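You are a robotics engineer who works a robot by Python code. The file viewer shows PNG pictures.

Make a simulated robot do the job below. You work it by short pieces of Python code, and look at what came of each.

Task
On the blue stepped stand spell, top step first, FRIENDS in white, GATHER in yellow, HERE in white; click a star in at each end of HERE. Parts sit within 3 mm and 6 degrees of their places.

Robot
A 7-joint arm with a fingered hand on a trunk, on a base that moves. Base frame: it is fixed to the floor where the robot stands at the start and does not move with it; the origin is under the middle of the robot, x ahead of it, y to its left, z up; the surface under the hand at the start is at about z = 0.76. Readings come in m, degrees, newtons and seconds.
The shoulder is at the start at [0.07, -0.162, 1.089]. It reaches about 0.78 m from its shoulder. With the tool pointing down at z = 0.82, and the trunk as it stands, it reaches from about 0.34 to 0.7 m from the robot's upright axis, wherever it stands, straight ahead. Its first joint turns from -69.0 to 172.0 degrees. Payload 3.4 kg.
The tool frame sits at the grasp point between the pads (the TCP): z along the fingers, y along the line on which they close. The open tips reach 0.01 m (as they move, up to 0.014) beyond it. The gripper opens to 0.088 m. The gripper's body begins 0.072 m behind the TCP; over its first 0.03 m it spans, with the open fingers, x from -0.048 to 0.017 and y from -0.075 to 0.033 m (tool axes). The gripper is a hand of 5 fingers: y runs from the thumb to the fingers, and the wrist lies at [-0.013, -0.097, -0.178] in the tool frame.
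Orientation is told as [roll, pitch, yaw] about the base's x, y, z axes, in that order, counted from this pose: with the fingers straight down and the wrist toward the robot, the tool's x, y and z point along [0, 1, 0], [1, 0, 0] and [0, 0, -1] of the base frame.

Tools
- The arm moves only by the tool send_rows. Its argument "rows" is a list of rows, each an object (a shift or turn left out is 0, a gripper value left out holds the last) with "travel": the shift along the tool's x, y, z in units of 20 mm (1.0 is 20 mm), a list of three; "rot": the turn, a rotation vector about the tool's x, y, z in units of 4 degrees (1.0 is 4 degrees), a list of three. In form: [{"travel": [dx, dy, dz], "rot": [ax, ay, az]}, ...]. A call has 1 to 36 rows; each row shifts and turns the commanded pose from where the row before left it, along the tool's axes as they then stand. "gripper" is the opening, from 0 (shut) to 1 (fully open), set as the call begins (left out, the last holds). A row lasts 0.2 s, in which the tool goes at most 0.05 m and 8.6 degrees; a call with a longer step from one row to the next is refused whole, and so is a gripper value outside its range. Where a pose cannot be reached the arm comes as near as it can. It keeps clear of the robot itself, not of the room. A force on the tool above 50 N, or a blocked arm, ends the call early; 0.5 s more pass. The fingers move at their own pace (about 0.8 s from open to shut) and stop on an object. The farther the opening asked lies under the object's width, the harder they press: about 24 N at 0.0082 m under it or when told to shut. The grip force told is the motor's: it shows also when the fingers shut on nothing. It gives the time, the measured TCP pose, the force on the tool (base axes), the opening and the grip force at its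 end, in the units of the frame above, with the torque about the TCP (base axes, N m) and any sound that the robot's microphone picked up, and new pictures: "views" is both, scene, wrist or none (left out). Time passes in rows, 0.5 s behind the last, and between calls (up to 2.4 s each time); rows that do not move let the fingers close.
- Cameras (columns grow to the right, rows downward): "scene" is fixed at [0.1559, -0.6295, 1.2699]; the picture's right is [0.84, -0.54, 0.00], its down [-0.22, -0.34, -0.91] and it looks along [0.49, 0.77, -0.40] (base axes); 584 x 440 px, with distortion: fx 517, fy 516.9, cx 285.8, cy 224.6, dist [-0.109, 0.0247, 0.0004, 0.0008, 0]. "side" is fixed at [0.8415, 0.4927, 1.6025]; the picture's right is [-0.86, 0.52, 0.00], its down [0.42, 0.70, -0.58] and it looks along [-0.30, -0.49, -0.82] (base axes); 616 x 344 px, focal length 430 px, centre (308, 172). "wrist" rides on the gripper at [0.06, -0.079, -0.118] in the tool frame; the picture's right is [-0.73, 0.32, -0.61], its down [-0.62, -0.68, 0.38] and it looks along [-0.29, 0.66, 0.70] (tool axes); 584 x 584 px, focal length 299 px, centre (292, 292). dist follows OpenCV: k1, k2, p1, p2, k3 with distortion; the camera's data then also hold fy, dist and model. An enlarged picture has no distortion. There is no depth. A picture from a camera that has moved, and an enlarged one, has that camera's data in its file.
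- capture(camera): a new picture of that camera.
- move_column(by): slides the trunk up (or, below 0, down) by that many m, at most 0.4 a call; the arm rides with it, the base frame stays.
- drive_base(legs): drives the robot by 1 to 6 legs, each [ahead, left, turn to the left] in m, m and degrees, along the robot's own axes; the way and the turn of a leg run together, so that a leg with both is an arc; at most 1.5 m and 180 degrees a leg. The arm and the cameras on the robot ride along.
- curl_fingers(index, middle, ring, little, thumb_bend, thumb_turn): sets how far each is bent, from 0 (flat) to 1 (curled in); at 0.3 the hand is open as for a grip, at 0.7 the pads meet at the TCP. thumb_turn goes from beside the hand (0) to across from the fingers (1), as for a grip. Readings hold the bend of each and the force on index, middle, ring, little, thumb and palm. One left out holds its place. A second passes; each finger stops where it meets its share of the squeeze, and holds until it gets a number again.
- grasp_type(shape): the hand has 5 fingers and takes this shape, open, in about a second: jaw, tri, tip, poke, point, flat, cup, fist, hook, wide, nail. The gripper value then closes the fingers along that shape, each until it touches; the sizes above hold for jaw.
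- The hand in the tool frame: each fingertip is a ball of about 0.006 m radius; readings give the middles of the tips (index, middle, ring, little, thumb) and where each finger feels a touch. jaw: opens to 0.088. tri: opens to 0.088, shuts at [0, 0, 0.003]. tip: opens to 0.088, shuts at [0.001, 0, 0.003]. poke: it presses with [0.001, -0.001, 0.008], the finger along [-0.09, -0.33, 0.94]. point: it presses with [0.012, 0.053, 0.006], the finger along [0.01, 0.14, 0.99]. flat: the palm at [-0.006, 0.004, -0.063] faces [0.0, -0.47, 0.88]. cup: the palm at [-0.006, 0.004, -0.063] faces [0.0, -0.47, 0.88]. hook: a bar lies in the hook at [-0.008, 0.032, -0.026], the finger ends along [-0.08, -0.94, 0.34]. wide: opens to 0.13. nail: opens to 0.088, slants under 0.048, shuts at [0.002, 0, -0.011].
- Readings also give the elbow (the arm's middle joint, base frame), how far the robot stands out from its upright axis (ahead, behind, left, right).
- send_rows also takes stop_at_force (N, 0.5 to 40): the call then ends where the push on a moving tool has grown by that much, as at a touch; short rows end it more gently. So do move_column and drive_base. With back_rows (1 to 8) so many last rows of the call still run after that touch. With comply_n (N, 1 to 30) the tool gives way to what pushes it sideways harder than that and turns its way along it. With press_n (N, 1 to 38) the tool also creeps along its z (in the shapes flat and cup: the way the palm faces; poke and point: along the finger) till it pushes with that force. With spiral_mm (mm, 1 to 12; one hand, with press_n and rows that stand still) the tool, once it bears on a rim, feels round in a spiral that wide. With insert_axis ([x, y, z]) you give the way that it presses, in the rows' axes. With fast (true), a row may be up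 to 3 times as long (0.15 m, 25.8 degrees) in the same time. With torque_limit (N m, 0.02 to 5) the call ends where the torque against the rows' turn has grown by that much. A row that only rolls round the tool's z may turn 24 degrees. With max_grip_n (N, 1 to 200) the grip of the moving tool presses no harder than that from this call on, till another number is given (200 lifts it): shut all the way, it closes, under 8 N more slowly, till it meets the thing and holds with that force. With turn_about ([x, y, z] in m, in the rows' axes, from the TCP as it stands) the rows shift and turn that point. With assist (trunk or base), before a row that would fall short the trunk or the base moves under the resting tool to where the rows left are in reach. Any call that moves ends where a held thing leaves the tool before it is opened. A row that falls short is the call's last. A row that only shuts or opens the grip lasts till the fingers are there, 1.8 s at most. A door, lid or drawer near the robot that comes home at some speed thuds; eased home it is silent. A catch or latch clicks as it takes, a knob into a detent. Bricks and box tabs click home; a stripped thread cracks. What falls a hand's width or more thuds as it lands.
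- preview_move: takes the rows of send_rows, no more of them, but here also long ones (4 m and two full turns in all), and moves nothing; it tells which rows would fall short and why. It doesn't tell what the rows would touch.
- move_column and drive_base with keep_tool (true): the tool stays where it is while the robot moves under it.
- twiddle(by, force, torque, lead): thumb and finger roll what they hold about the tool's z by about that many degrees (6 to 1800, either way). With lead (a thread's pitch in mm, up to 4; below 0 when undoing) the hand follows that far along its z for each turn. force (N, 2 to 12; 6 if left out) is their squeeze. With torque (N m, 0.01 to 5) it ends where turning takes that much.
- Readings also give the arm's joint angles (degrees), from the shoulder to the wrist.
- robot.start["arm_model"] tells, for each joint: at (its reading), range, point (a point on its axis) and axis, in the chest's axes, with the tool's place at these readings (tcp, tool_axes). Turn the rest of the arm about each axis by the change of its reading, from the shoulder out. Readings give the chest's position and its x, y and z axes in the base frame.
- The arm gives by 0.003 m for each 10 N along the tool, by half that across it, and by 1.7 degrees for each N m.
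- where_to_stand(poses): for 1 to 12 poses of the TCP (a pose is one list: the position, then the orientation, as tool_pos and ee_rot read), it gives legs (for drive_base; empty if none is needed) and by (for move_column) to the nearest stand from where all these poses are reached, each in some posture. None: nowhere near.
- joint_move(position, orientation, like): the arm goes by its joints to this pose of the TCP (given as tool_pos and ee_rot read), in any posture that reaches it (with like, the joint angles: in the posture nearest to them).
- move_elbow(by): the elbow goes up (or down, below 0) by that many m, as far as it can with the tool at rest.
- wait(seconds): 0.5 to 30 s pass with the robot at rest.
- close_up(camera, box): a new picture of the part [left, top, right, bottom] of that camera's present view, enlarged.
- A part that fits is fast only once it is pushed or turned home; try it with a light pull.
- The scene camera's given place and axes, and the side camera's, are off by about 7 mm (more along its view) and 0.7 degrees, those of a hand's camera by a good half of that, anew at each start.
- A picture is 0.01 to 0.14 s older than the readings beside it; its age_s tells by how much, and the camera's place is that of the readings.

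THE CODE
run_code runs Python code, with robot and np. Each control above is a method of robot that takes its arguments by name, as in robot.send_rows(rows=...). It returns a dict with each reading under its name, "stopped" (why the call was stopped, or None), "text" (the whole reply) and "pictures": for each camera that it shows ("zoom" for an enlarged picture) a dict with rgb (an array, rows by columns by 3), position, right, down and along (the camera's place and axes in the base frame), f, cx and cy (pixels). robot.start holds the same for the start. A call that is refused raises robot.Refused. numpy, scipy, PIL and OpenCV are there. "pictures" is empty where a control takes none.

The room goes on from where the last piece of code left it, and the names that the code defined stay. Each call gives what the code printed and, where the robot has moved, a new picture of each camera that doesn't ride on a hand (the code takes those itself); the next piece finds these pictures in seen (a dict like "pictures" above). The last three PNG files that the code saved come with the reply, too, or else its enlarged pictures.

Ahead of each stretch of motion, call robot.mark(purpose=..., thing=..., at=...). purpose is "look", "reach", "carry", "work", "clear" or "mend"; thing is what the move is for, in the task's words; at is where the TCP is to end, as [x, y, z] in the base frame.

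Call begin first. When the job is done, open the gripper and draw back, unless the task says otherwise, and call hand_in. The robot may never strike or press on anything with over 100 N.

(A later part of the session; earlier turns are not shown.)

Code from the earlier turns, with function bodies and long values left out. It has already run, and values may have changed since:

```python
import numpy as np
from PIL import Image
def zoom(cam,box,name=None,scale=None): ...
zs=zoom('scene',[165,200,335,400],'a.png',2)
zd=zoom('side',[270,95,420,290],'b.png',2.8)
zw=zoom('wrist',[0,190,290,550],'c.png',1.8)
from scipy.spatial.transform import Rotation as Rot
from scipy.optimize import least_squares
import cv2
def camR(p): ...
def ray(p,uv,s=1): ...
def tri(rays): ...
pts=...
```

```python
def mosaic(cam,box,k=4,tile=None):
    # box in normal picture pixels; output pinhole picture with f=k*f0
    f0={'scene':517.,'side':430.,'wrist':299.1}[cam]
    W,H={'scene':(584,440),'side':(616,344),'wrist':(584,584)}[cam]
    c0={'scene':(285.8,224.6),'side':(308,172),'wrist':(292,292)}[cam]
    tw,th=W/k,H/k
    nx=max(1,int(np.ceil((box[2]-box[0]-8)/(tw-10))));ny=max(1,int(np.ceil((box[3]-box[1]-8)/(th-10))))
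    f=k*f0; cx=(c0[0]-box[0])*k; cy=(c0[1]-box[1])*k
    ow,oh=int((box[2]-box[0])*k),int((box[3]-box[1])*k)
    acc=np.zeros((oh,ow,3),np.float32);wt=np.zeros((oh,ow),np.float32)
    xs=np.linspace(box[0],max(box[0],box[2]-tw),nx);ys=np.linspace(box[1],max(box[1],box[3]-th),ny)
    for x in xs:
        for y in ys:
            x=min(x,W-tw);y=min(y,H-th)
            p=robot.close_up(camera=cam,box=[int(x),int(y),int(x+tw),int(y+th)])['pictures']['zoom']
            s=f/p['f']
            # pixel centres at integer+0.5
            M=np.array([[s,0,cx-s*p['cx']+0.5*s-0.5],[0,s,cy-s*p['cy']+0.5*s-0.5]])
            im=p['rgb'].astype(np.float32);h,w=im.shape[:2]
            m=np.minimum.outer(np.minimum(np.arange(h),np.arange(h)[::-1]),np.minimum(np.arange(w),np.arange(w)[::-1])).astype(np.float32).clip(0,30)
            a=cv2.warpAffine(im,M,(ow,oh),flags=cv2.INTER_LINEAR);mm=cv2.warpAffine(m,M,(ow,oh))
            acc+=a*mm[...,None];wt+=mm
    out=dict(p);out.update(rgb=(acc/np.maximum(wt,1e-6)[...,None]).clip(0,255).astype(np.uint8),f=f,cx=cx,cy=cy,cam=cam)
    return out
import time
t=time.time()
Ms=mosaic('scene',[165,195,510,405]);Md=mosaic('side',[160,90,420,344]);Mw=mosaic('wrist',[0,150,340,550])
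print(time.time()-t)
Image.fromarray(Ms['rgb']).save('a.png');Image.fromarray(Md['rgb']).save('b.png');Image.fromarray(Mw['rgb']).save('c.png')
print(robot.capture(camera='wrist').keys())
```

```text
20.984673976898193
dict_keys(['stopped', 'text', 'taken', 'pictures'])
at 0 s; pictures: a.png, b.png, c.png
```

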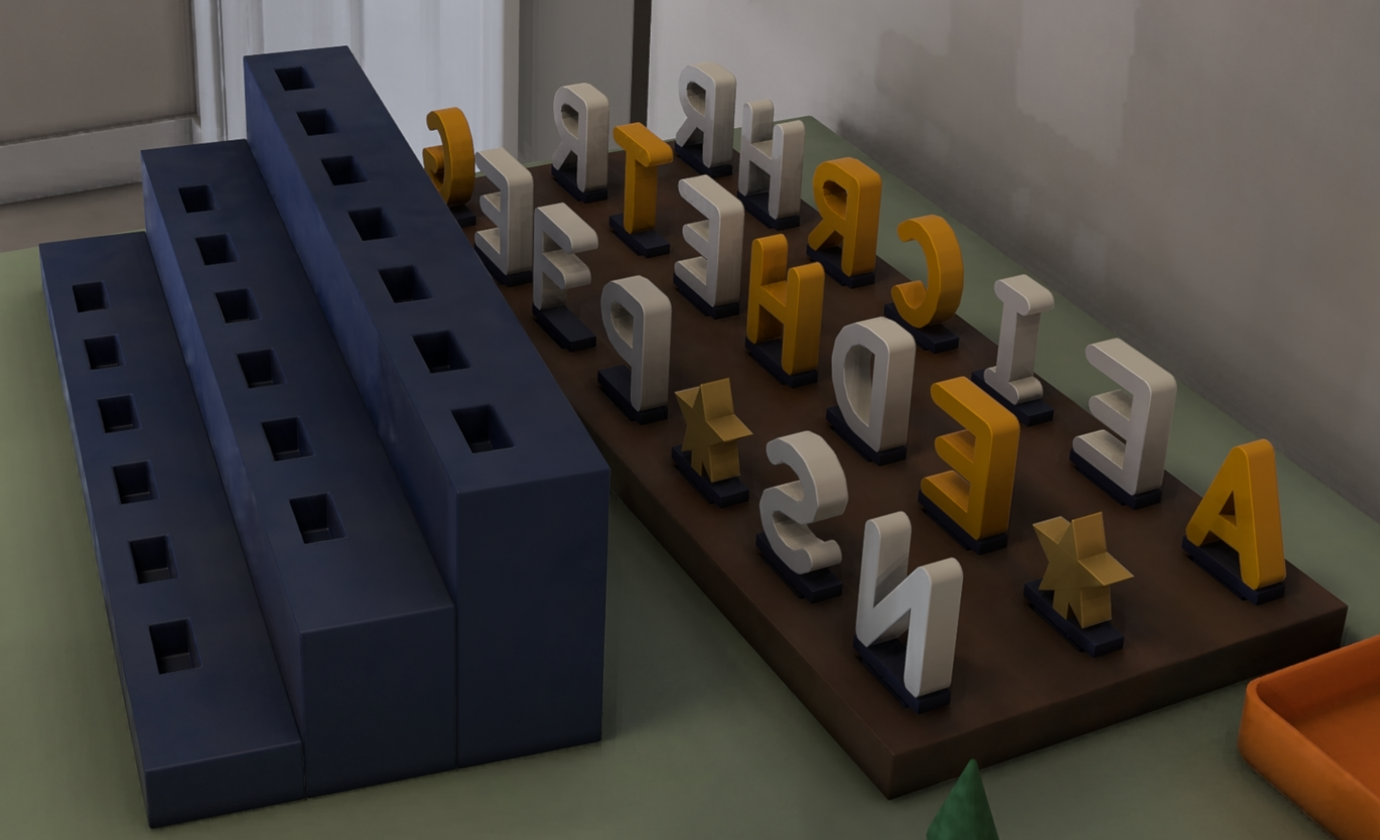

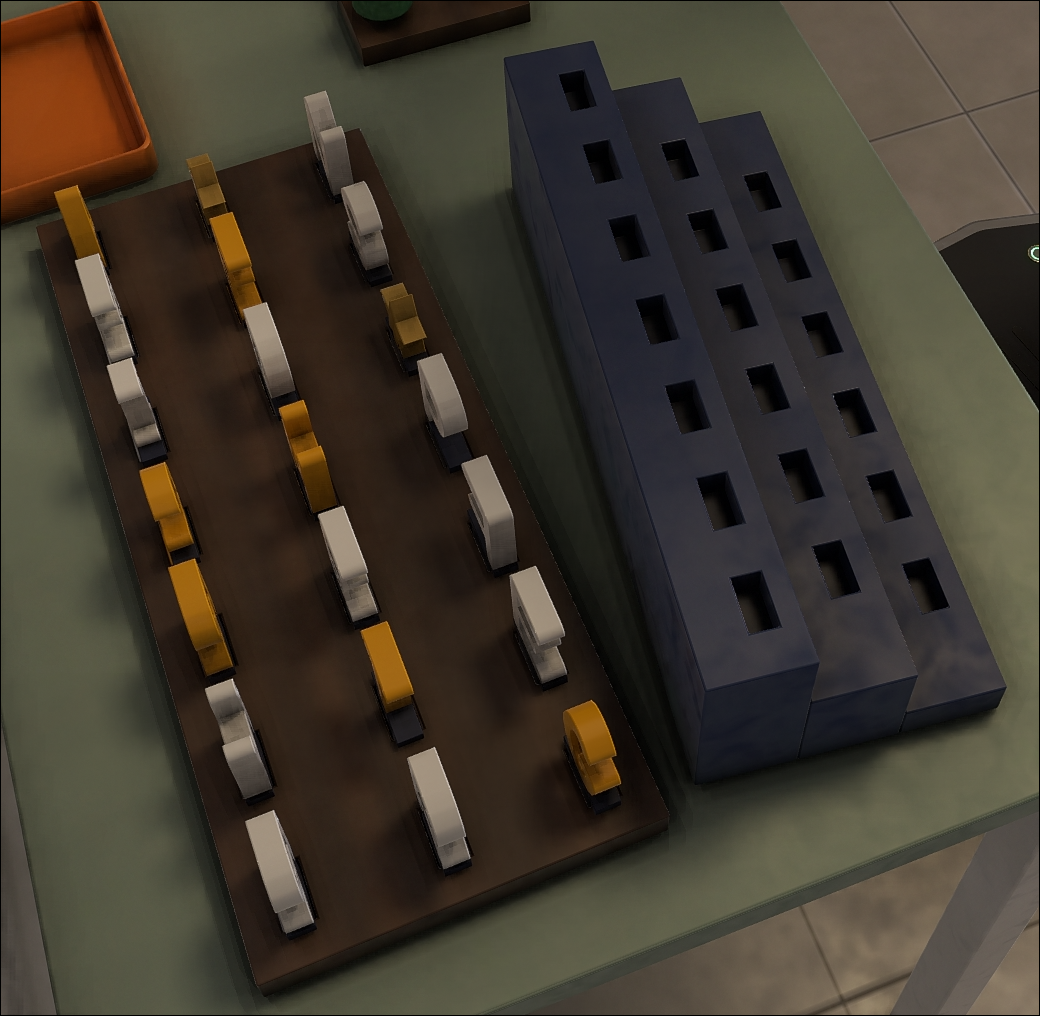

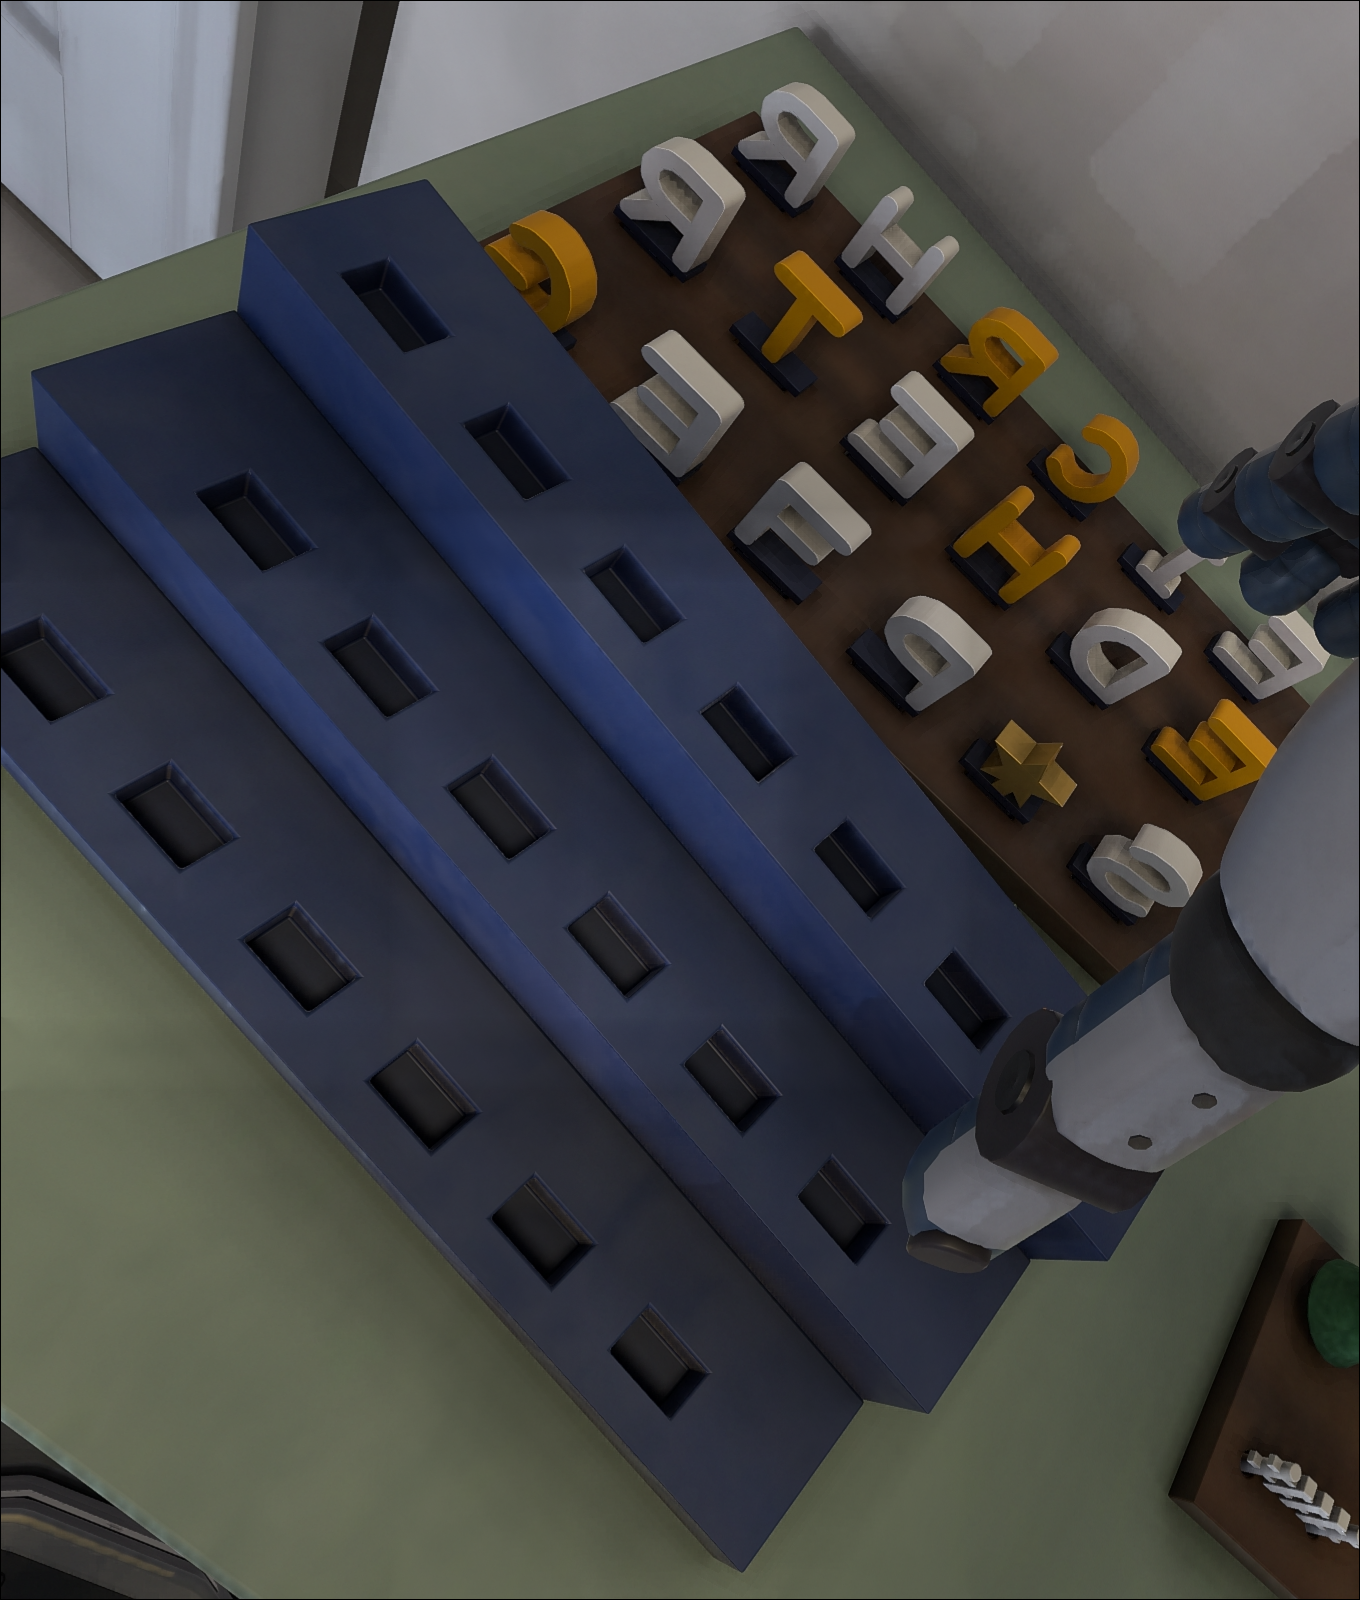

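```python
def Rz(a):
    a=np.radians(a);return np.array([[np.cos(a),-np.sin(a),0],[np.sin(a),np.cos(a),0],[0,0,1]])
def proj(p,X,c=None):
    R=camR(p);o=np.array(p['position'],float)
    if c is not None:
        o=o+R@c[:3];R=R@Rot.from_rotvec(c[3:]).as_matrix()
    Y=(np.atleast_2d(X)-o)@R
    return np.c_[p['f']*Y[:,0]/Y[:,2]+p['cx']-0.5,p['f']*Y[:,1]/Y[:,2]+p['cy']-0.5]
G0=dict(sx=0.5413,sy=0.0607,sz=0.873,syaw=-16.4,p=0.056,d=0.056,h=0.046,L=0.204,e=0.018,bk=0.036,zt=0.757,sw=0.0125,sd=0.008,
        bx=0.68,by=0.05,bz=0.777,byaw=-9,bL=0.21,bW=0.1,bp=0.058,br=0.08,fw=0.018,fd=0.007,fh=0.005,bo=0.0)
def S(g,P): return np.atleast_2d(P)@Rz(g['syaw']).T+[g['sx'],g['sy'],g['sz']]
def B(g,P): return np.atleast_2d(P)@Rz(g['byaw']).T+[g['bx'],g['by'],g['bz']]
def named(g):
    e,d,h,L,bk=g['e'],g['d'],g['h'],g['L'],g['bk'];zt=g['zt']-g['sz']
    D={'TBL':[bk,L,0],'TFL':[-e,L,0],'TBR':[bk,-L,0],'TFR':[-e,-L,0],'MFL':[-e-d,L,-h],'MFR':[-e-d,-L,-h],'BFL':[-e-2*d,L,-2*h],'BFR':[-e-2*d,-L,-2*h],'gBR':[bk,-L,zt],'gFR':[-e-2*d,-L,zt]}
    D={k:S(g,v)[0] for k,v in D.items()}
    for k,i,n in(('t',0,7),('m',1,6),('b',2,6)):
        for j in range(n): D[k+str(j)]=S(g,[-i*d,((n-1)/2-j)*g['p'],-i*h])[0]
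    W,L=g['bW'],g['bL']
    for k,v in {'NR':[-W,-L,0],'FR':[W,-L,0],'NL':[-W,L,0],'FL':[W,L,0],'gNR':[-W,-L,g['zt']-g['bz']]}.items(): D[k]=B(g,v)[0]
    for i in range(3):
        for j in range(7):
            c=np.array([(i-1)*g['br']+g['bo'],(3-j)*g['bp'],g['fh']])
            for k,(a,b) in {'nr':(-1,-1),'fr':(1,-1),'nl':(-1,1),'fl':(1,1)}.items():
                D[f'{i}{j}{k}']=B(g,c+[a*g['fd'],b*g['fw'],0])[0]
    return D
obs=[dict(TBL=(347,45),TFL=(244,56),TBR=(610,470),TFR=(457,492),MFL=(141,150),MFR=(302,632),BFL=(39,244),BFR=(146,771),gBR=(601,740),gFR=(150,828),NR=(891,749),FR=(1348,606),gNR=(891,798),
  t0=(293,78),t6=(483,429),m0=(196,198),m5=(316,518),b0=(89,297),b5=(175,646),**{'06nr':(918,698),'06fr':(950,689),'06nl':(854,646),'16nr':(1094,643),'16fr':(1123,635),'16nl':(1025,583),'11nr':(648,247),'11fr':(669,243),'11nl':(611,221),'24nr':(1031,415),'24fr':(1054,409),'02nr':(571,341),'02fr':(595,336)}),
 dict(TBL=(706,690),TFL=(819,661),TBR=(504,58),TFR=(594,41),MFL=(917,675),MFR=(681,78),BFL=(1006,687),BFR=(760,111),NR=(360,128),FR=(37,227),NL=(669,817),FL=(262,984),t0=(756,603),t6=(577,90),m0=(836,569),m5=(680,159),b0=(926,586),b5=(763,191),**{'11nl':(423,733),'11fl':(397,741)}),
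 dict(TBL=(427,179),TFL=(249,225),TFR=(1108,1260),MFL=(32,371),MFR=(930,1413),BFR=(742,1571),FL=(757,111),t0=(396,304),t5=(966,1000),m0=(257,519),m5=(845,1209),b1=(175,814),b5=(660,1361),**{'11nl':(732,328),'11nr':(797,391),'11fr':(814,378)})]
keys=[k for k in G0 if k not in('sw','sd')]
def res(x):
    g=dict(G0);g.update(zip(keys,x[:len(keys)]));C=x[len(keys):].reshape(3,6);D=named(g);r=[]
    for p,o,c in zip((Ms,Md,Mw),obs,C):
        r.append((proj(p,[D[k] for k in o],c)-np.array(list(o.values()))).ravel()/1.0)
    r.append((C/np.array([[.004]*2+[.008]+[.007]*3]*2+[[.0023]*2+[.004]+[.004]*3])).ravel())
    return np.concatenate(r)
s=least_squares(res,np.r_[[G0[k] for k in keys],np.zeros(18)],x_scale='jac',loss='soft_l1')
G=dict(G0);G.update(zip(keys,s.x));C=s.x[len(keys):].reshape(3,6)
print({k:round(float(v),4) for k,v in G.items()});print(C);print(np.round(res(s.x),1))
```

```text
{'sx': 0.5472, 'sy': 0.0582, 'sz': 0.8765, 'syaw': -16.5508, 'p': 0.0561, 'd': 0.0548, 'h': 0.0459, 'L': 0.2042, 'e': 0.0191, 'bk': 0.0349, 'zt': 0.76, 'sw': 0.0125, 'sd': 0.008, 'bx': 0.7297, 'by': -0.0003, 'bz': 0.7805, 'byaw': -8.6023, 'bL': 0.2441, 'bW': 0.1038, 'bp': 0.0697, 'br': 0.0781, 'fw': 0.02, 'fd': 0.0067, 'fh': 0.0048, 'bo': 0.0004}
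[[ 0.0037  0.0011  0.0052  0.0069  0.0065 -0.001 ]
 [-0.0007 -0.0025 -0.002   0.0007 -0.0078  0.0036]
 [-0.001   0.0001 -0.0026  0.0065  0.0073  0.0016]]
[  0.1   0.3  -0.8  -0.2   0.3  -2.1   0.5   0.2  -0.3   0.   -1.3   0.5  -0.   -0.5  -0.2   0.1   0.3   0.1   0.2   0.    3.8   2.4   0.1  -3.   -1.   -0.2
   1.1  -0.1  -0.4  -0.6   1.5   0.1   1.    0.2   1.4  -0.9  -0.5   0.3  -0.4   1.4  -1.3   0.5   0.9 -11.2   0.1   0.3  -0.2  -0.8   1.3   0.5  -1.2   1.8
   0.8   1.   -0.1  -3.9  -2.    0.   -0.5  -0.4  -1.1   0.7   0.4  -0.    0.    0.2   0.5   0.9   0.5  -0.   -0.2  -0.2   0.9   0.   -0.6  -0.6   0.1  -0.2
   0.    0.1  -0.4   0.3   1.5  -0.4   0.   -2.   -2.4   0.2  -0.4  -0.6   0.5   0.2   0.4   0.1  -0.2   0.7  -0.6  -0.3  -0.7   0.1  -0.3  -0.4   0.5   1.4
  -0.3   0.6   0.4  -0.4  -0.7  -0.4   0.6  -0.   -1.2  -0.6   1.1   0.4  -4.1   0.1  -0.5  -0.1   1.   -0.3  -1.6   0.5  -1.5   1.1   0.8  -0.   -0.1   0.7
   1.5  -2.    0.2   0.    1.3  -0.5   0.9   0.3   0.7   1.    0.9  -0.1  -0.2  -0.6  -0.2   0.1  -1.1   0.5  -0.4   0.   -0.6   1.6   1.8   0.4]
at 0 s; pictures: none, as the robot has not moved
```

```python
def rayc(p,uv,c=None):
    R=camR(p);o=np.array(p['position'],float)
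    if c is not None:
        o=o+R@c[:3];R=R@Rot.from_rotvec(c[3:]).as_matrix()
    d=R@np.array([(uv[0]+0.5-p['cx'])/p['f'],(uv[1]+0.5-p['cy'])/p['f'],1]);return o,d/np.linalg.norm(d)
def onz(p,uv,z,c=None):
    o,d=rayc(p,uv,c);return o+d*(z-o[2])/d[2]
sd=robot.start['pictures']['side']
for uv in [(355,88),(468,271),(300,343),(298,0),(172,330),(113,0)]: print('table',uv,onz(sd,uv,0.76,C[1]))
print('far corner',onz(Mw,(797,28),0.76,C[2]))
def onplane(p,uv,P0,n,c=None):
    o,d=rayc(p,uv,c);return o+d*((P0-o)@n)/(d@n)
# letter heights on near faces
def face(i,j,uv,p=Ms,c=C[0]):
    P0=B(G,[(i-1)*G['br']-G['fd'],(3-j)*G['bp'],0])[0];n=Rz(G['byaw'])[:,0]
    return (onplane(p,uv,P0,n,c)-P0)@Rz(G['byaw'])*1000
print('N top',face(0,6,(869,519)),face(0,6,(924,565)),face(0,6,(915,695)),face(0,6,(904,680)))
print('star',face(1,6,(1073,520)),face(1,6,(1032,523)),face(1,6,(1105,585)),face(1,6,(1083,627)))
print('A',face(2,6,(1243,444)))
z1=zoom('side',[380,0,616,344],'a.png',2)
```

```text
table (355, 88) [ 0.276  -0.2024  0.76  ]
table (468, 271) [0.3847 0.3622 0.76  ]
table (300, 343) [0.7536 0.3047 0.76  ]
table (298, 0) [ 0.1984 -0.6498  0.76  ]
table (172, 330) [0.9513 0.157  0.76  ]
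table (113, 0) [ 0.7311 -0.9809  0.76  ]
far corner [0.9674 0.2509 0.76  ]
N top [-0.     17.3613 57.7324] [ -0.     -16.1028  59.7953] [  0.     -18.7783   5.9638] [  0.     -11.8006   7.4413]
star [-0.     -0.7674 47.0764] [ 0.     20.6672 32.2421] [ -0.     -21.4936  31.9743] [ -0.     -13.6235   7.851 ]
A [ 0.     -1.0513 60.0652]
at 0 s; pictures: a.png
```

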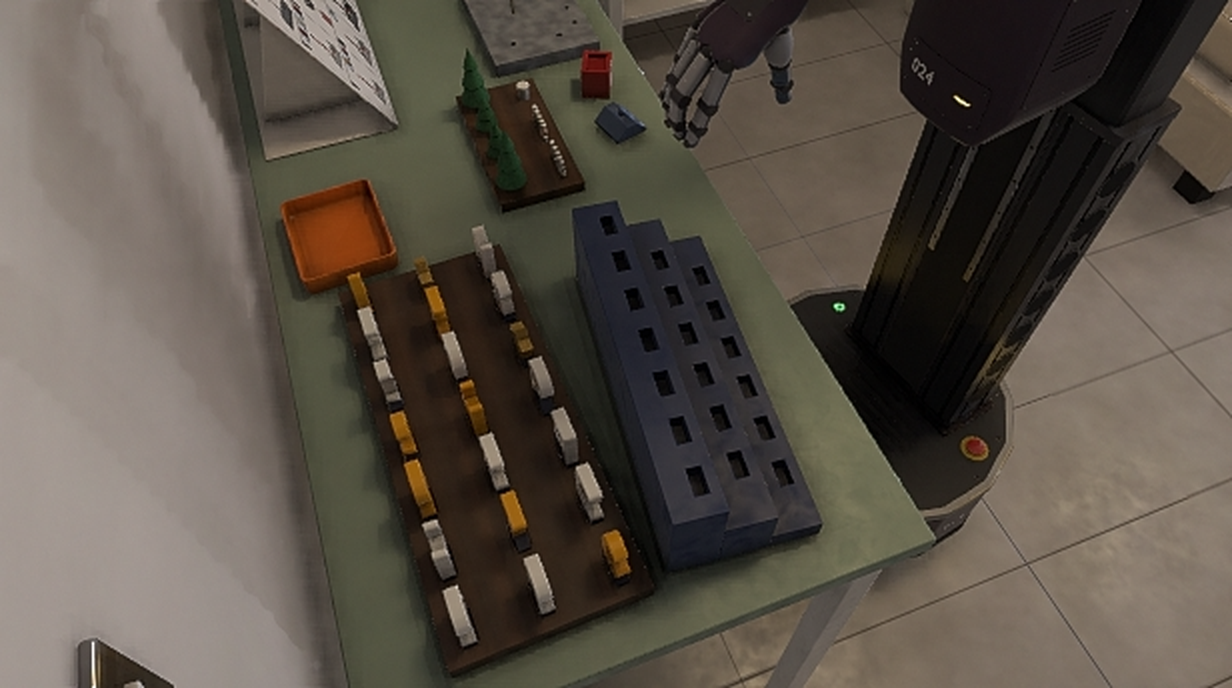

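```python
import scipy;print(scipy.__version__)
AM=robot.start['arm_model']
ax=np.array(AM['axis']);ax/=np.linalg.norm(ax,axis=1)[:,None];pt=np.array(AM['point']);q0=np.radians(AM['at']);rng_=np.array(AM['range'])
def orth(M):
    U,_,Vt=np.linalg.svd(M);return U@Vt
Rt0=orth(np.array(AM['tool_axes']).T);tcp0=np.array(AM['tcp'])
def rv(a,t): return Rot.from_rotvec(np.multiply.outer(t,a)).as_matrix()
def fk(qd,full=False):
    dq=np.radians(qd)-q0;R=np.eye(3);t=np.zeros(3);P=[];A=[]
    for i in range(7):
        P.append(R@pt[i]+t);A.append(R@ax[i])
        Ri=rv(ax[i],dq[i]);t=t+R@(pt[i]-Ri@pt[i]);R=R@Ri
    if full: return R@tcp0+t,R@Rt0,np.array(P),np.array(A)
    return R@tcp0+t,R@Rt0
# zero configuration
tz,Rz0,Pz,Az=fk(np.zeros(7),True);print(tz,Rz0,Pz,Az,sep='\n')
SH=pt[1];WR=pt[5];wt_=Rt0.T@(WR-tcp0);print(wt_,Rt0.T@ax[6])
```

```text
1.16.1
[ 0.0401 -0.1488 -0.7702]
[[-0.0002  0.799  -0.6014]
 [ 1.     -0.0004 -0.0008]
 [-0.0009 -0.6014 -0.799 ]]
[[ 0.0693 -0.0941  0.0001]
 [ 0.0693 -0.1607  0.0001]
 [ 0.0694 -0.1608 -0.0925]
 [ 0.0981 -0.161  -0.3087]
 [ 0.0696 -0.1611 -0.3923]
 [ 0.0698 -0.1612 -0.5698]
 [ 0.0697 -0.1614 -0.6248]]
[[ 0.     -1.      0.0009]
 [-1.      0.     -0.0006]
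 [ 0.0007 -0.001  -1.    ]
 [ 0.     -1.      0.001 ]
 [ 0.0007 -0.001  -1.    ]
 [ 0.0002 -1.      0.0009]
 [ 0.0006 -0.0009 -1.    ]]
[-0.0126 -0.0969 -0.1778] [-0.      0.6019  0.7986]
at 0 s; pictures: none, as the robot has not moved
```

```python
SH=np.array([0.0693,-0.1607,0.0]);L1=0.3087;L2=0.2611;EO=0.0287
Rz0_=orth(Rz0)
def Rm(k,a):
    a=np.asarray(a,float);c,s=np.cos(a),np.sin(a);M=np.zeros(a.shape+(3,3));i,j=(k+1)%3,(k+2)%3
    M[...,k,k]=1;M[...,i,i]=c;M[...,j,j]=c;M[...,i,j]=-s;M[...,j,i]=s;return M
q4s=np.radians(np.linspace(12,150,400))
def wv(q4): return np.array([EO,0,-L1])+Rm(1,-q4)@np.array([-EO,0,-L2])
d4=np.linalg.norm(wv(q4s),axis=1)
PSI=np.radians(np.arange(-180,180,5.))
R00=np.array([[0,1,0],[1,0,0],[0,0,-1.]])
def ik(p,R,psi=PSI):
    # p,R in chest frame; returns (2,npsi,7) deg, elbow
    w=p+R@wt_-SH;d=np.linalg.norm(w)
    if d>d4[0] or d<d4[-1]: return None
    q4=np.interp(-d,-d4,q4s);v=wv(q4)/d;u=w/d
    a=np.array([0,1.,0]);F0=np.c_[v,a,np.cross(v,a)]
    n=np.cross(u,[0,0,1.]);n/=np.linalg.norm(n);m=np.cross(u,n)
    a1=np.cos(psi)[:,None]*n+np.sin(psi)[:,None]*m
    F1=np.stack([np.tile(u,(len(psi),1)),a1,np.cross(u,a1)],-1)
    U=F1@F0.T
    # U=Ry(a)Rx(b)Rz(c)
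    b=np.arcsin(-U[:,1,2].clip(-1,1));aa=np.arctan2(U[:,0,2],U[:,2,2]);cc=np.arctan2(U[:,1,0],U[:,1,1])
    H=np.swapaxes(U@Rm(1,-q4),1,2)@(R@Rz0_.T)
    e=np.arccos(H[:,2,2].clip(-1,1));dd=np.arctan2(H[:,1,2],H[:,0,2]);ff=np.arctan2(H[:,2,1],-H[:,2,0])
    out=[]
    for s1 in(0,1):
      for s2 in(0,1):
        Q=-np.c_[aa+np.pi*s1,(np.pi-b) if s1 else b,cc+np.pi*s1,-q4*np.ones(len(psi)),dd+np.pi*s2,-e if s2 else e,ff+np.pi*s2]
        out.append((np.degrees(Q)+180)%360-180)
    return np.array(out),SH+U@np.array([EO,0,-L1])
def margin(Q): return np.minimum(Q-rng_[:,0],rng_[:,1]-Q).min(-1)
def Rtool(yaw,tilt=0,pitch=0): return Rz(yaw)@R00@Rm(1,np.radians(tilt))@Rm(0,np.radians(pitch))
def best(p,R,base,hz):
    Rb=Rz(base[2]);o=ik(Rb.T@(p-[base[0],base[1],hz]),Rb.T@R)
    if o is None: return -99,None
    m=margin(o[0]);i=np.unravel_index(m.argmax(),m.shape);return m[i],o[0][i]
print(best(tcp0+[0,0,1.089],Rt0,(0,0,0),1.089))
print(fk(best(tcp0+[0,0,1.089],Rt0,(0,0,0),1.089)[1]))
def cell(i,j,g=None):
    g=g or G;return B(g,[(i-1)*g['br']+g['bo'],(3-j)*g['bp'],0])[0]
def slot(i,j,g=None):
    g=g or G;n=7 if i==0 else 6;return S(g,[-i*g['d'],((n-1)/2-j)*g['p'],-i*g['h']])[0]
up=np.array([0,0,0.055])
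for hz in (1.1,1.2,1.3,1.4):
  print('hz',hz)
  for base in [(0,0,0),(0.14,0,-10),(0.16,0.1,-10),(0.14,0,30),(0.14,0,60),(0.12,-0.15,30),(0.12,-0.15,60)]:
    print(base,[int(best(slot(i,j)+up,Rtool(163.5),base,hz)[0]) for i,j in[(0,1),(0,6),(1,0),(1,5),(2,2),(2,4)]],
      [int(best(slot(i,j)+up,Rtool(-16.5),base,hz)[0]) for i,j in[(0,0),(1,3),(2,0),(2,5)]],
      [int(best(cell(i,j)+up,Rtool(-8.6),base,hz)[0]) for i,j in[(0,0),(0,6),(2,0),(2,6)]])
```

```text
(np.float64(18.62367918273685), array([ 151.3763,   10.086 , -121.1509,  101.6941,  111.0514,  -61.0893,   79.5004]))
(array([0.4526, 0.0466, 0.0341]), array([[ 0.001 ,  1.    ,  0.0011],
       [ 1.    , -0.001 ,  0.    ],
       [ 0.    ,  0.0011, -1.    ]]))
hz 1.1
(0, 0, 0) [-99, -13, -99, 1, -2, 10] [-99, 15, -1, 8] [-99, 31, -99, -99]
(0.14, 0, -10) [-99, 7, -99, 17, 11, 24] [-10, 7, -14, -99] [-19, 22, -99, 34]
(0.16, 0.1, -10) [-4, 2, 5, 11, 22, 20] [5, 0, -4, -99] [7, 27, -99, 38]
(0.14, 0, 30) [9, 15, 18, 9, 26, 7] [10, -99, 11, -99] [14, 8, 23, 34]
(0.14, 0, 60) [17, 14, 22, 2, 9, -3] [3, -99, 0, -99] [11, 11, 26, 38]
(0.12, -0.15, 30) [-99, 13, -99, 22, 24, 30] [3, 10, -1, 1] [-99, 11, -99, 22]
(0.12, -0.15, 60) [6, 16, 13, 9, 27, 11] [1, 0, 5, -99] [10, 2, -99, 35]
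hz 1.2
(0, 0, 0) [-99, -5, -99, 5, -99, 12] [-99, 14, -2, 4] [-99, 36, -99, -99]
(0.14, 0, -10) [-99, 13, -99, 19, 10, 23] [-10, 3, -13, 5] [-99, 24, -99, 40]
(0.16, 0.1, -10) [2, 8, 6, 15, 22, 20] [2, 4, -5, -4] [7, 33, -99, 45]
(0.14, 0, 30) [15, 21, 22, 16, 30, 17] [8, -1, 6, -99] [16, 19, -99, 43]
(0.14, 0, 60) [19, 17, 24, 10, 19, 8] [5, -99, 0, -99] [10, 17, 28, 29]
(0.12, -0.15, 30) [-99, 18, -99, 27, 26, 32] [3, 7, -2, 0] [-99, 9, -99, 30]
(0.12, -0.15, 60) [13, 19, 18, 16, 32, 22] [6, -1, 6, -5] [16, 14, -99, 46]
hz 1.3
(0, 0, 0) [-99, -6, -99, 6, -99, 10] [-99, 13, -99, 11] [-99, 47, -99, -99]
(0.14, 0, -10) [-99, 15, -99, 20, 7, 23] [-12, 3, -8, 16] [-99, 31, -99, -99]
(0.16, 0.1, -10) [0, 12, 1, 16, 21, 21] [2, 8, 3, 15] [0, 42, -99, -99]
(0.14, 0, 30) [17, 17, 22, 27, 33, 33] [8, 2, 4, 13] [20, 30, -99, 53]
(0.14, 0, 60) [23, 28, 31, 24, 36, 26] [3, 2, 2, 6] [17, 26, 35, 36]
(0.12, -0.15, 30) [-99, 24, -99, 29, 25, 32] [-99, 5, -99, 4] [-99, 16, -99, 40]
(0.12, -0.15, 60) [16, 30, 19, 30, 39, 38] [9, 0, 8, 2] [26, 19, -99, 48]
hz 1.4
(0, 0, 0) [-99, -99, -99, -99, -99, -99] [-99, 18, -99, 23] [-99, -99, -99, -99]
(0.14, 0, -10) [-99, 15, -99, 19, -99, 19] [-99, 13, -99, 25] [-99, 44, -99, -99]
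(0.16, 0.1, -10) [-99, 15, -99, 19, 16, 22] [4, 19, 8, 34] [-99, 54, -99, -99]
(0.14, 0, 30) [15, 28, 14, 34, 34, 38] [10, 12, 8, 25] [-99, 42, -99, 26]
(0.14, 0, 60) [29, 44, 33, 45, 47, 50] [8, 12, 8, 16] [29, 30, -99, 26]
(0.12, -0.15, 30) [-99, 28, -99, 31, -99, 33] [-99, 6, -99, 12] [-99, 31, -99, 19]
(0.12, -0.15, 60) [-99, 39, -99, 45, 38, 48] [14, 6, 16, 12] [-99, 35, -99, 43]
at 0 s; pictures: none, as the robot has not moved
```

```python
zc=zoom('side',[370,60,560,344],'a.png',2.5)
zc2=zoom('wrist',[0,440,200,584],'b.png',1.3)
print(zc['f'],zc['cx'],zc['cy'])
im=np.array(Image.open('a.png'))
th=np.linspace(0,2*np.pi,100)
def draw(im,p,X,c,s=1,col=(0,255,0),closed=False):
    uv=(proj(p,X,c)+0.5)*s-0.5
    cv2.polylines(im,[np.round(uv*16).astype(np.int32)],closed,col,1,cv2.LINE_AA,4)
for z,col in((0.1,(255,0,0)),(0.2,(0,255,0)),(0.3,(0,128,255))):
    draw(im,zc,np.c_[0.26*np.cos(th),0.26*np.sin(th),z+0*th],C[1],2.5,col)
draw(im,zc,[[0,0,0.2],[0,0,1.1]],C[1],2.5,(255,255,0))
Image.fromarray(im).save('a.png')
```

```text
520.8 242.9 135.7
at 0 s; pictures: b.png, a.png
```

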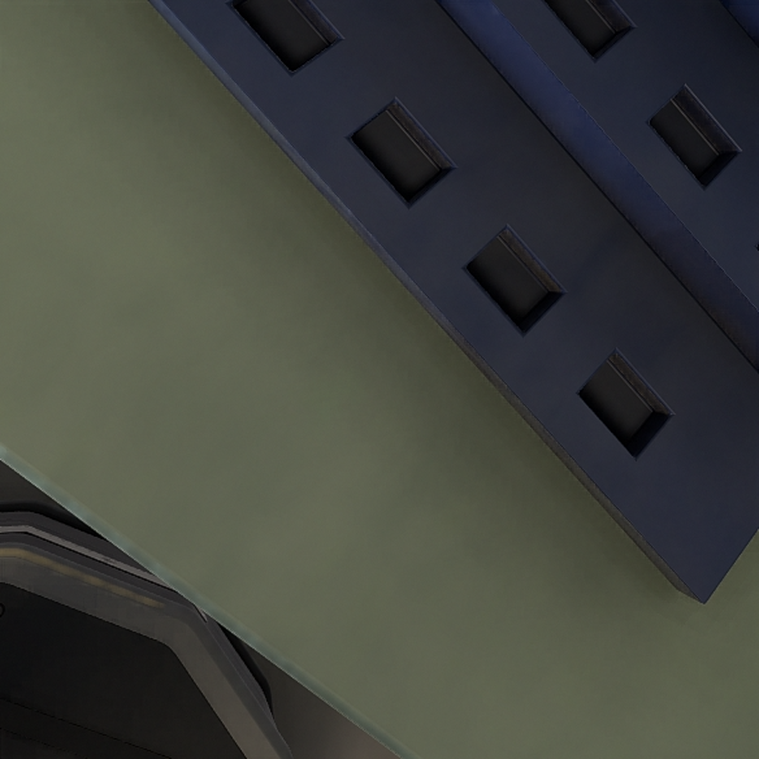

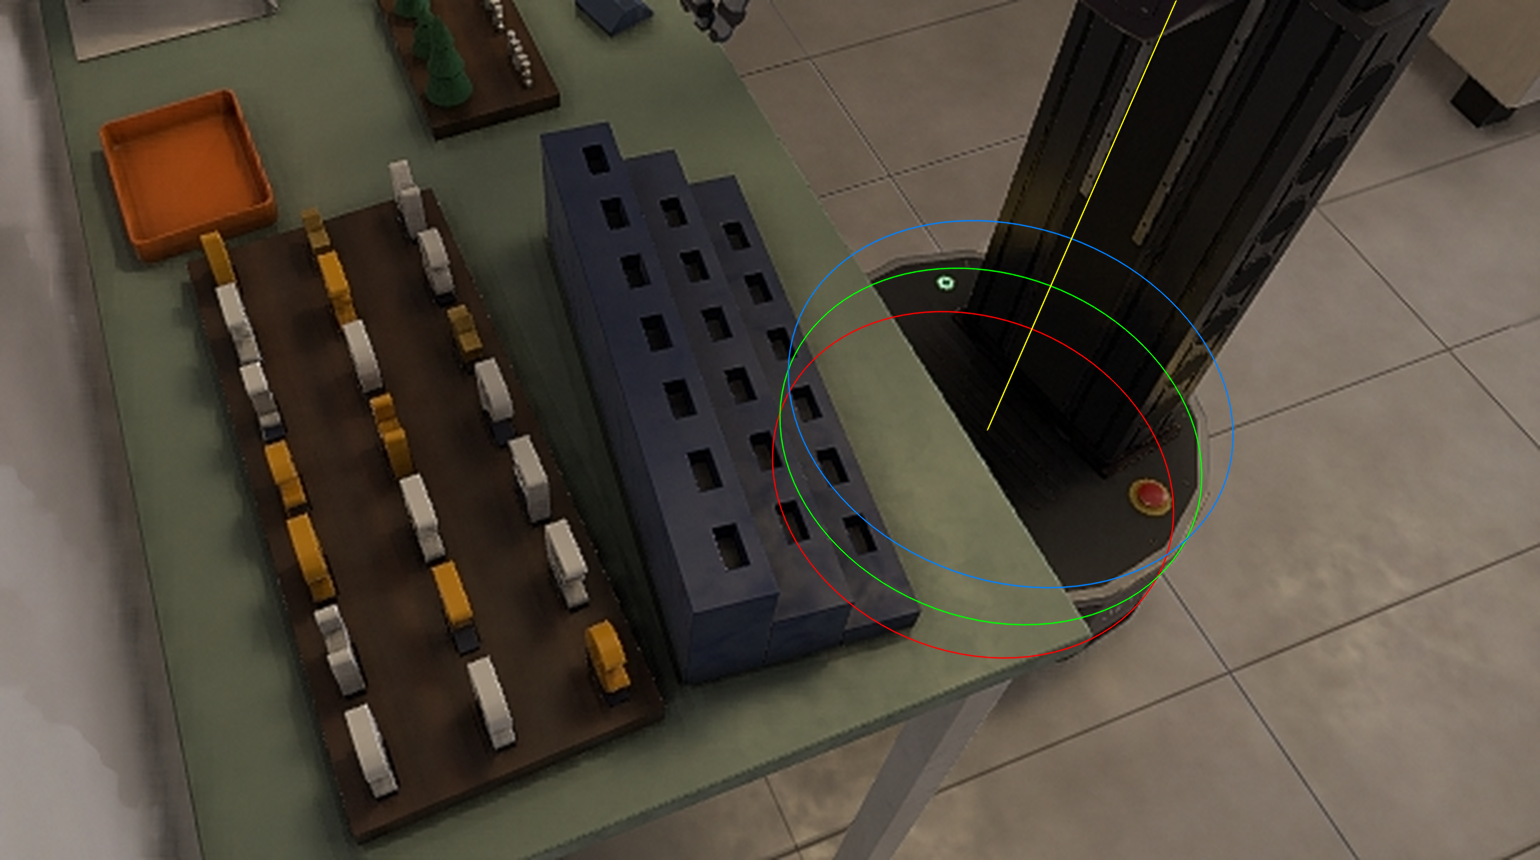

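```python
for uv in[(968,315),(1105,465),(1170,425)]: print('column',onz(zc,np.array(uv)/2.5,0.24,C[1]))
for uv in[(955,695),(1010,680)]: print('leg',onz(zc,np.array(uv)/2.5,0.66,C[1]))
# assignment: name, cell, slot, turned
PLAN=[('F',(0,2),(0,0),0),('R',(2,0),(0,1),1),('I',(2,4),(0,2),0),('E',(2,5),(0,3),1),('N',(0,6),(0,4),1),('D',(1,4),(0,5),1),('S',(0,5),(0,6),1),
 ('G',(0,0),(1,0),1),('A',(2,6),(1,1),0),('T',(1,1),(1,2),0),('H',(1,3),(1,3),0),('E',(1,5),(1,4),1),('R',(2,2),(1,5),1),
 ('H',(2,1),(2,1),0),('E',(0,1),(2,2),1),('R',(1,0),(2,3),1),('E',(1,2),(2,4),1),('*',(0,4),(2,0),0),('*',(1,6),(2,5),0)]
def poses():
    P=[]
    for n,c,s_,t in PLAN:
        P.append((cell(*c)+up,Rtool(-8.6)));P.append((slot(*s_)+up,Rtool(-16.5+180*t)))
    return P
PP=poses();out=[]
tn=np.array([np.cos(np.radians(-10.7)),np.sin(np.radians(-10.7))])
t=time.time()
for x in (0.1,0.14,0.18):
  for y in (-0.2,-0.15,-0.1,-0.05,0,0.05):
    for hd in (20,35,50,65,80):
      for hz in (1.15,1.2,1.25,1.3,1.35,1.4):
        m=[]
        for p,R in PP:
            m.append(best(p,R,(x,y,hd),hz)[0])
            if m[-1]<-5:break
        if min(m)>-5: out.append((min(m),np.sort(m)[:5].mean(),x,y,hd,hz))
out.sort(reverse=True);print(time.time()-t);print(np.array(out[:25]))
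```

```text
column [-0.0702 -0.1311  0.24  ]
column [-0.0638  0.1269  0.24  ]
column [-0.171   0.1266  0.24  ]
leg [0.4481 0.3266 0.66  ]
leg [0.4055 0.339  0.66  ]
6.84426474571228
[[ 5.0867  6.4362  0.18    0.     80.      1.4   ]
 [ 3.6975  4.7192  0.14    0.     80.      1.35  ]
 [ 2.6052  4.1372  0.14    0.05   65.      1.35  ]
 [ 1.883   3.6437  0.1     0.05   65.      1.3   ]
 [ 1.8649  2.7918  0.18    0.     80.      1.35  ]
 [ 1.5562  3.9922  0.18    0.05   50.      1.35  ]
 [ 0.8029  2.1536  0.18   -0.05   80.      1.35  ]
 [ 0.4408  2.0461  0.18    0.     65.      1.35  ]
 [ 0.1395  3.2202  0.18    0.05   65.      1.35  ]
 [-0.2652  5.4146  0.18    0.05   65.      1.4   ]
 [-0.416   1.5451  0.1    -0.05   80.      1.25  ]
 [-0.4341  1.063   0.14    0.05   65.      1.3   ]
 [-0.5951  1.2743  0.14   -0.05   80.      1.3   ]
 [-0.7746  1.2952  0.14    0.     80.      1.3   ]
 [-0.7877 -0.2507  0.14   -0.1    80.      1.25  ]
 [-1.0036  0.5687  0.18    0.05   20.      1.25  ]
 [-1.0248  2.365   0.18    0.05   80.      1.35  ]
 [-1.778   1.4492  0.18   -0.05   65.      1.35  ]
 [-1.9464 -0.9022  0.1     0.     65.      1.25  ]
 [-2.0494 -0.8182  0.14   -0.05   65.      1.3   ]
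 [-2.2233  0.3883  0.14    0.     65.      1.3   ]
 [-2.5389 -0.3665  0.18   -0.05   50.      1.3   ]
 [-2.558  -0.9089  0.18    0.05   65.      1.3   ]
 [-2.5688  0.0772  0.1     0.05   80.      1.25  ]
 [-2.5716  0.1048  0.18    0.     35.      1.25  ]]
at 0 s; pictures: none, as the robot has not moved
```

```python
def bestb(p,R,base,hz):
    Rb=Rz(base[2]);o=ik(Rb.T@(p-[base[0],base[1],hz]),Rb.T@R)
    if o is None: return -99,None
    Q=o[0].reshape(-1,7);m=margin(Q)
    m=np.where((Q[:,5]<0)&(Q[:,1]<90)&(Q[:,1]>-90),m,-98)
    return m.max(),Q[m.argmax()]
for base,hz in [((0.18,0,80),1.4),((0.18,0.05,65),1.38),((0.2,0.03,50),1.38),((0.16,0.03,65),1.35)]:
    print(base,hz)
    for n,c,s_,t in PLAN:
        a=bestb(cell(*c)+up,Rtool(-8.6),base,hz);b=bestb(slot(*s_)+up,Rtool(-16.5+180*t),base,hz)
        tl=[(int(bestb(cell(*c)+up,Rtool(-8.6,ti),base,hz)[0]),int(bestb(slot(*s_)+up,Rtool(-16.5+180*t,ti),base,hz)[0])) for ti in(-20,20)]
        print(n,t,int(a[0]),None if a[1] is None else a[1].astype(int),int(b[0]),None if b[1] is None else b[1].astype(int),tl)
```

```text
(0.18, 0, 80) 1.4
F 0 27 [-24   5  36  90 -15 -53  66] 6 [ 74 -14 140 108  -3 -18 -60] [(20, 8), (30, 15)]
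R 1 17 [ 22  32  51  19 -37 -30  58] 35 [ -17   77  -32   88  127  -45 -117] [(-99, 23), (31, 23)]
I 0 43 [-22  21  64  53  18 -31  21] 5 [-23 -15  36 123 -29 -75  60] [(46, 4), (37, 19)]
E 1 43 [-21  21  82  45  32 -29  -9] 11 [ -54   44   23   99   94  -68 -112] [(44, 15), (-99, 31)]
N 1 21 [ -27   60  -90   76  -26  -59 -149] 6 [ -59   34   30  101   89  -73 -118] [(20, 23), (23, 24)]
D 1 32 [-32   9  54  76   7 -35  43] 10 [ -47   88  -52  102 -153  -26  154] [(31, 32), (33, 16)]
S 1 20 [-44  -2  52  85   7 -27  46] 23 [ -29   85  -80   99 -140  -31  136] [(24, 27), (21, 3)]
G 1 25 [  2   2  42  75 -31 -55  58] 40 [   9   68  -60   83  123  -39 -110] [(22, 42), (37, 24)]
A 0 23 [-18  30 123  25  33 -32 -53] 7 [-22 -15  24 112 -39 -73  75] [(39, 1), (-99, 18)]
T 0 32 [  2  63 -60  69  19 -48 137] 7 [-33 -15  21 116 -36 -70  79] [(31, 0), (44, 19)]
H 0 36 [-28  13  45  77  -1 -42  56] 11 [-45  -8  14 119 -34 -69  91] [(30, 2), (33, 11)]
E 1 29 [-36   7  61  70  22 -28  25] 25 [  22   77 -121  101 -133  -19  140] [(32, 44), (31, 38)]
R 1 50 [-14  60 -36  53  19 -30 121] 34 [   5   76 -112  100 -123  -24  125] [(40, 38), (47, 33)]
H 0 42 [ 10  22  64  44 -21 -36  35] 7 [-22 -13  12 100 -45 -73  92] [(-99, 0), (43, 19)]
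E 1 24 [ -9   1  41  84 -23 -55  58] 50 [  -9   64  -57   93  112  -21 -108] [(20, 48), (38, 41)]
R 1 34 [ 26  58 -84  58  31 -46 133] 44 [ -21   64  -52   96  114  -16 -114] [(35, 47), (46, 46)]
E 1 33 [-14  10  50  75  -9 -47  48] 37 [   3   67  -98   97 -126  -11  132] [(31, 49), (38, 50)]
* 0 23 [-42   2  42  90  -5 -37  64] 6 [-11 -16  19  93 -49 -71  87] [(23, 8), (21, 17)]
* 0 34 [ -20   60 -102   60  -29  -46 -134] 8 [-57   6 -12 105 -44 -70 133] [(30, 7), (34, 4)]
(0.18, 0.05, 65) 1.38
F 0 26 [-21   4  31  96 -14 -54  54] 3 [ -2 -19  29 114 -43 -75  47] [(17, 3), (33, 13)]
R 1 39 [ 22  19  39  41 -27 -41  45] 36 [  44   76  -94   93  126  -44 -114] [(-99, 39), (45, 21)]
I 0 44 [-21  25  48  62  18 -35  25] 6 [-23 -16  28 128 -29 -74  49] [(43, 0), (48, 15)]
E 1 46 [-19  23  65  55  31 -34  -2] 32 [  -4   88  -60  104  131  -34 -128] [(48, 11), (32, 28)]
N 1 23 [-41   0  62  81  39 -29   0] 7 [ -58   49   22  106   92  -70 -116] [(24, 6), (26, 32)]
D 1 35 [-30  13  46  82  10 -39  36] 2 [ 60  30 143 106 -88 -78 115] [(28, 9), (35, 39)]
S 1 24 [-41   1  50  90  16 -32  28] 0 [ 109   84  146  104 -159  -26  149] [(27, 17), (24, 6)]
G 1 21 [  0   0  27  82 -29 -59  55] 42 [  41   65  -94   89  120  -38 -106] [(16, 47), (35, 26)]
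A 0 38 [ -7  29 106  40  27 -41 -46] 6 [-26 -13  12 117 -40 -74  69] [(47, 0), (-99, 21)]
T 0 30 [  36   63 -100   77   19  -50  141] 10 [-37 -10  11 122 -36 -70  74] [(25, 0), (45, 17)]
H 0 35 [-28  66 -32  84   0 -45 134] 14 [-47  -8  11 124 -34 -65  79] [(26, 1), (37, 10)]
E 1 34 [-31  11  58  76  25 -35  14] 35 [ -25   81  -56  106  128  -19 -135] [(34, 28), (35, 41)]
R 1 46 [  8  65 -62  62  18 -34 122] 12 [ -44   80  -44  105  145  -16 -159] [(36, 33), (51, 40)]
H 0 46 [ 35  60 -94  55  30 -34 125] 9 [-27 -13   3 106 -48 -70  85] [(37, 0), (54, 21)]
E 1 23 [ -9   0  31  91 -22 -57  51] 44 [  28   65 -101   99  112  -17 -104] [(15, 40), (39, 42)]
R 1 31 [  51   53 -115   67   31  -48  139] 41 [  18   68  -98  102  111  -12 -110] [(26, 41), (41, 44)]
E 1 31 [  6  68 -69  82   9 -49 139] 40 [  -1   70  -83  103  113  -10 -119] [(25, 41), (40, 45)]
* 0 27 [-38   4  40  96   0 -40  48] 6 [-17 -16   5  99 -51 -72  82] [(23, 4), (25, 18)]
* 0 34 [-30  11  72  66  42 -35 -13] 6 [-59  18 -19 110 -45 -71 131] [(34, 10), (35, 4)]
(0.2, 0.03, 50) 1.38
F 0 22 [-12   2  14  94 -24 -58  54] 1 [ -1 -21   7 104 -51 -77  54] [(14, 2), (39, 13)]
R 1 26 [ 34  11  16  28 -35 -40  61] 33 [  64   55 -110   90  121  -47 -104] [(-99, 45), (41, 20)]
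I 0 46 [  8  66 -64  71   6 -34 123] 4 [-20 -18   9 123 -41 -75  50] [(32, -1), (50, 17)]
E 1 49 [-16  65 -37  68   0 -26 119] 36 [  45   73  -97  105  109  -44 -104] [(37, 34), (48, 25)]
N 1 27 [-38   4  45  93  20 -33  16] 33 [  38   80  -96  110  109  -40 -109] [(28, 29), (27, 25)]
D 1 34 [-20  13  30  88   0 -46  38] 31 [   1   85  -65  112  109  -38 -117] [(24, 10), (39, 29)]
S 1 29 [-36   6  33  98   2 -39  38] 6 [ -59   53   16  112   87  -71 -120] [(25, 4), (28, 32)]
G 1 19 [  8  -2   6  74 -36 -61  63] 38 [  57   44 -107   83  117  -42  -99] [(12, 50), (31, 22)]
A 0 46 [-17  25  49  61  31 -34   0] 6 [-21 -15  -3 110 -49 -74  69] [(44, 0), (42, 19)]
T 0 25 [  7   2  20  73 -26 -54  48] 9 [-30 -11  -2 117 -46 -71  70] [(20, 0), (40, 22)]
H 0 30 [-10   7  30  87  -9 -50  37] 13 [-40  -8  -1 122 -43 -67  72] [(22, 2), (43, 19)]
E 1 37 [-26  14  38  86  10 -40  28] 33 [  32   73 -103  110   98  -27 -102] [(29, 33), (37, 35)]
R 1 39 [  47   53 -107   63   23  -40  127] 32 [  18   78  -96  111   99  -23 -110] [(29, 16), (54, 37)]
H 0 38 [  49   43 -103   52   31  -42  117] 7 [-22 -15  -9  98 -56 -70  84] [(26, 2), (51, 20)]
E 1 20 [ -2   0  10  86 -30 -60  57] 46 [ 36  51 -99  97  91 -32 -86] [(12, 42), (35, 33)]
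R 1 27 [  56   33 -115   59   34  -53  129] 41 [ 29  57 -98 102  85 -28 -85] [(21, 39), (38, 37)]
E 1 27 [ -2   5  23  82 -18 -53  43] 38 [  27   61 -105  105   82  -21  -85] [(20, 38), (44, 38)]
* 0 33 [-32  10  22 100  -9 -47  53] 5 [-12 -17 -10  89 -57 -73  85] [(20, 1), (30, 17)]
* 0 36 [-29  14  47  80  25 -35  11] 12 [-53  13 -20 112 -50 -68 113] [(34, 10), (38, 14)]
(0.16, 0.03, 65) 1.35
F 0 21 [-13   0  39  99 -14 -59  41] 1 [  85   49 -141  114   45  -79  168] [(15, 2), (35, 10)]
R 1 38 [ 30  18  49  40 -35 -42  38] 32 [  65   77 -113   92  131  -48 -114] [(-99, 39), (47, 17)]
I 0 40 [-25  32  39  67  19 -40  39] 2 [-13 -20  35 130 -31 -78  38] [(41, 0), (45, 11)]
E 1 41 [-22  26  60  62  27 -39   9] 14 [ -49   65   14  105  102  -66 -108] [(47, 10), (45, 21)]
N 1 23 [-41   0  62  90  32 -36   8] 12 [ 157   82  128  108  150  -30 -147] [(25, 11), (25, 27)]
D 1 34 [-30  17  44  87  10 -46  40] 6 [ 71  32 139 109 -95 -74 118] [(27, 21), (36, 9)]
S 1 24 [-41   3  51  97  14 -40  32] 9 [ 123   76  131  108 -154  -30  148] [(24, 20), (24, 20)]
G 1 19 [  7  -2  34  83 -32 -61  46] 38 [  52   66 -102   89  125  -41 -106] [(15, 46), (30, 23)]
A 0 42 [-23  27  72  51  39 -37 -13] 4 [-19 -18  18 121 -41 -76  58] [(41, 0), (17, 17)]
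T 0 30 [  48   65 -109   78   26  -50  138] 6 [-30 -15  16 126 -36 -74  62] [(23, -1), (40, 16)]
H 0 33 [-25  72 -34  88   6 -47 133] 10 [-42 -12  17 130 -31 -69  67] [(25, 0), (39, 12)]
E 1 35 [-30  12  59  83  21 -43  17] 32 [ -30   86  -46  111  129  -21 -132] [(32, 11), (35, 38)]
R 1 46 [ 24  70 -81  64  26 -34 123] 3 [   0   89  -89  110  160  -15 -168] [(36, 28), (50, 36)]
H 0 44 [  44   61 -102   56   37  -35  120] 5 [-23 -17   7 111 -48 -72  75] [(37, 0), (55, 19)]
E 1 19 [ -2  -2  37  93 -23 -61  42] 41 [  35   69 -103  102  111  -22 -101] [(15, 38), (33, 37)]
R 1 31 [  55   55 -113   68   36  -49  131] 36 [  31   73 -107  107  113  -15 -107] [(25, 36), (37, 43)]
E 1 30 [ 20  73 -81  85  15 -50 137] 34 [  14   76  -97  109  116  -10 -117] [(23, 36), (43, 40)]
* 0 27 [-35   4  43 102   2 -48  43] 3 [-13 -19   9 103 -51 -74  74] [(19, 4), (26, 17)]
* 0 34 [-28  11  73  75  34 -42  -5] 4 [-60  20 -17 119 -41 -76 125] [(34, 8), (34, 6)]
at 0 s; pictures: none, as the robot has not moved
```

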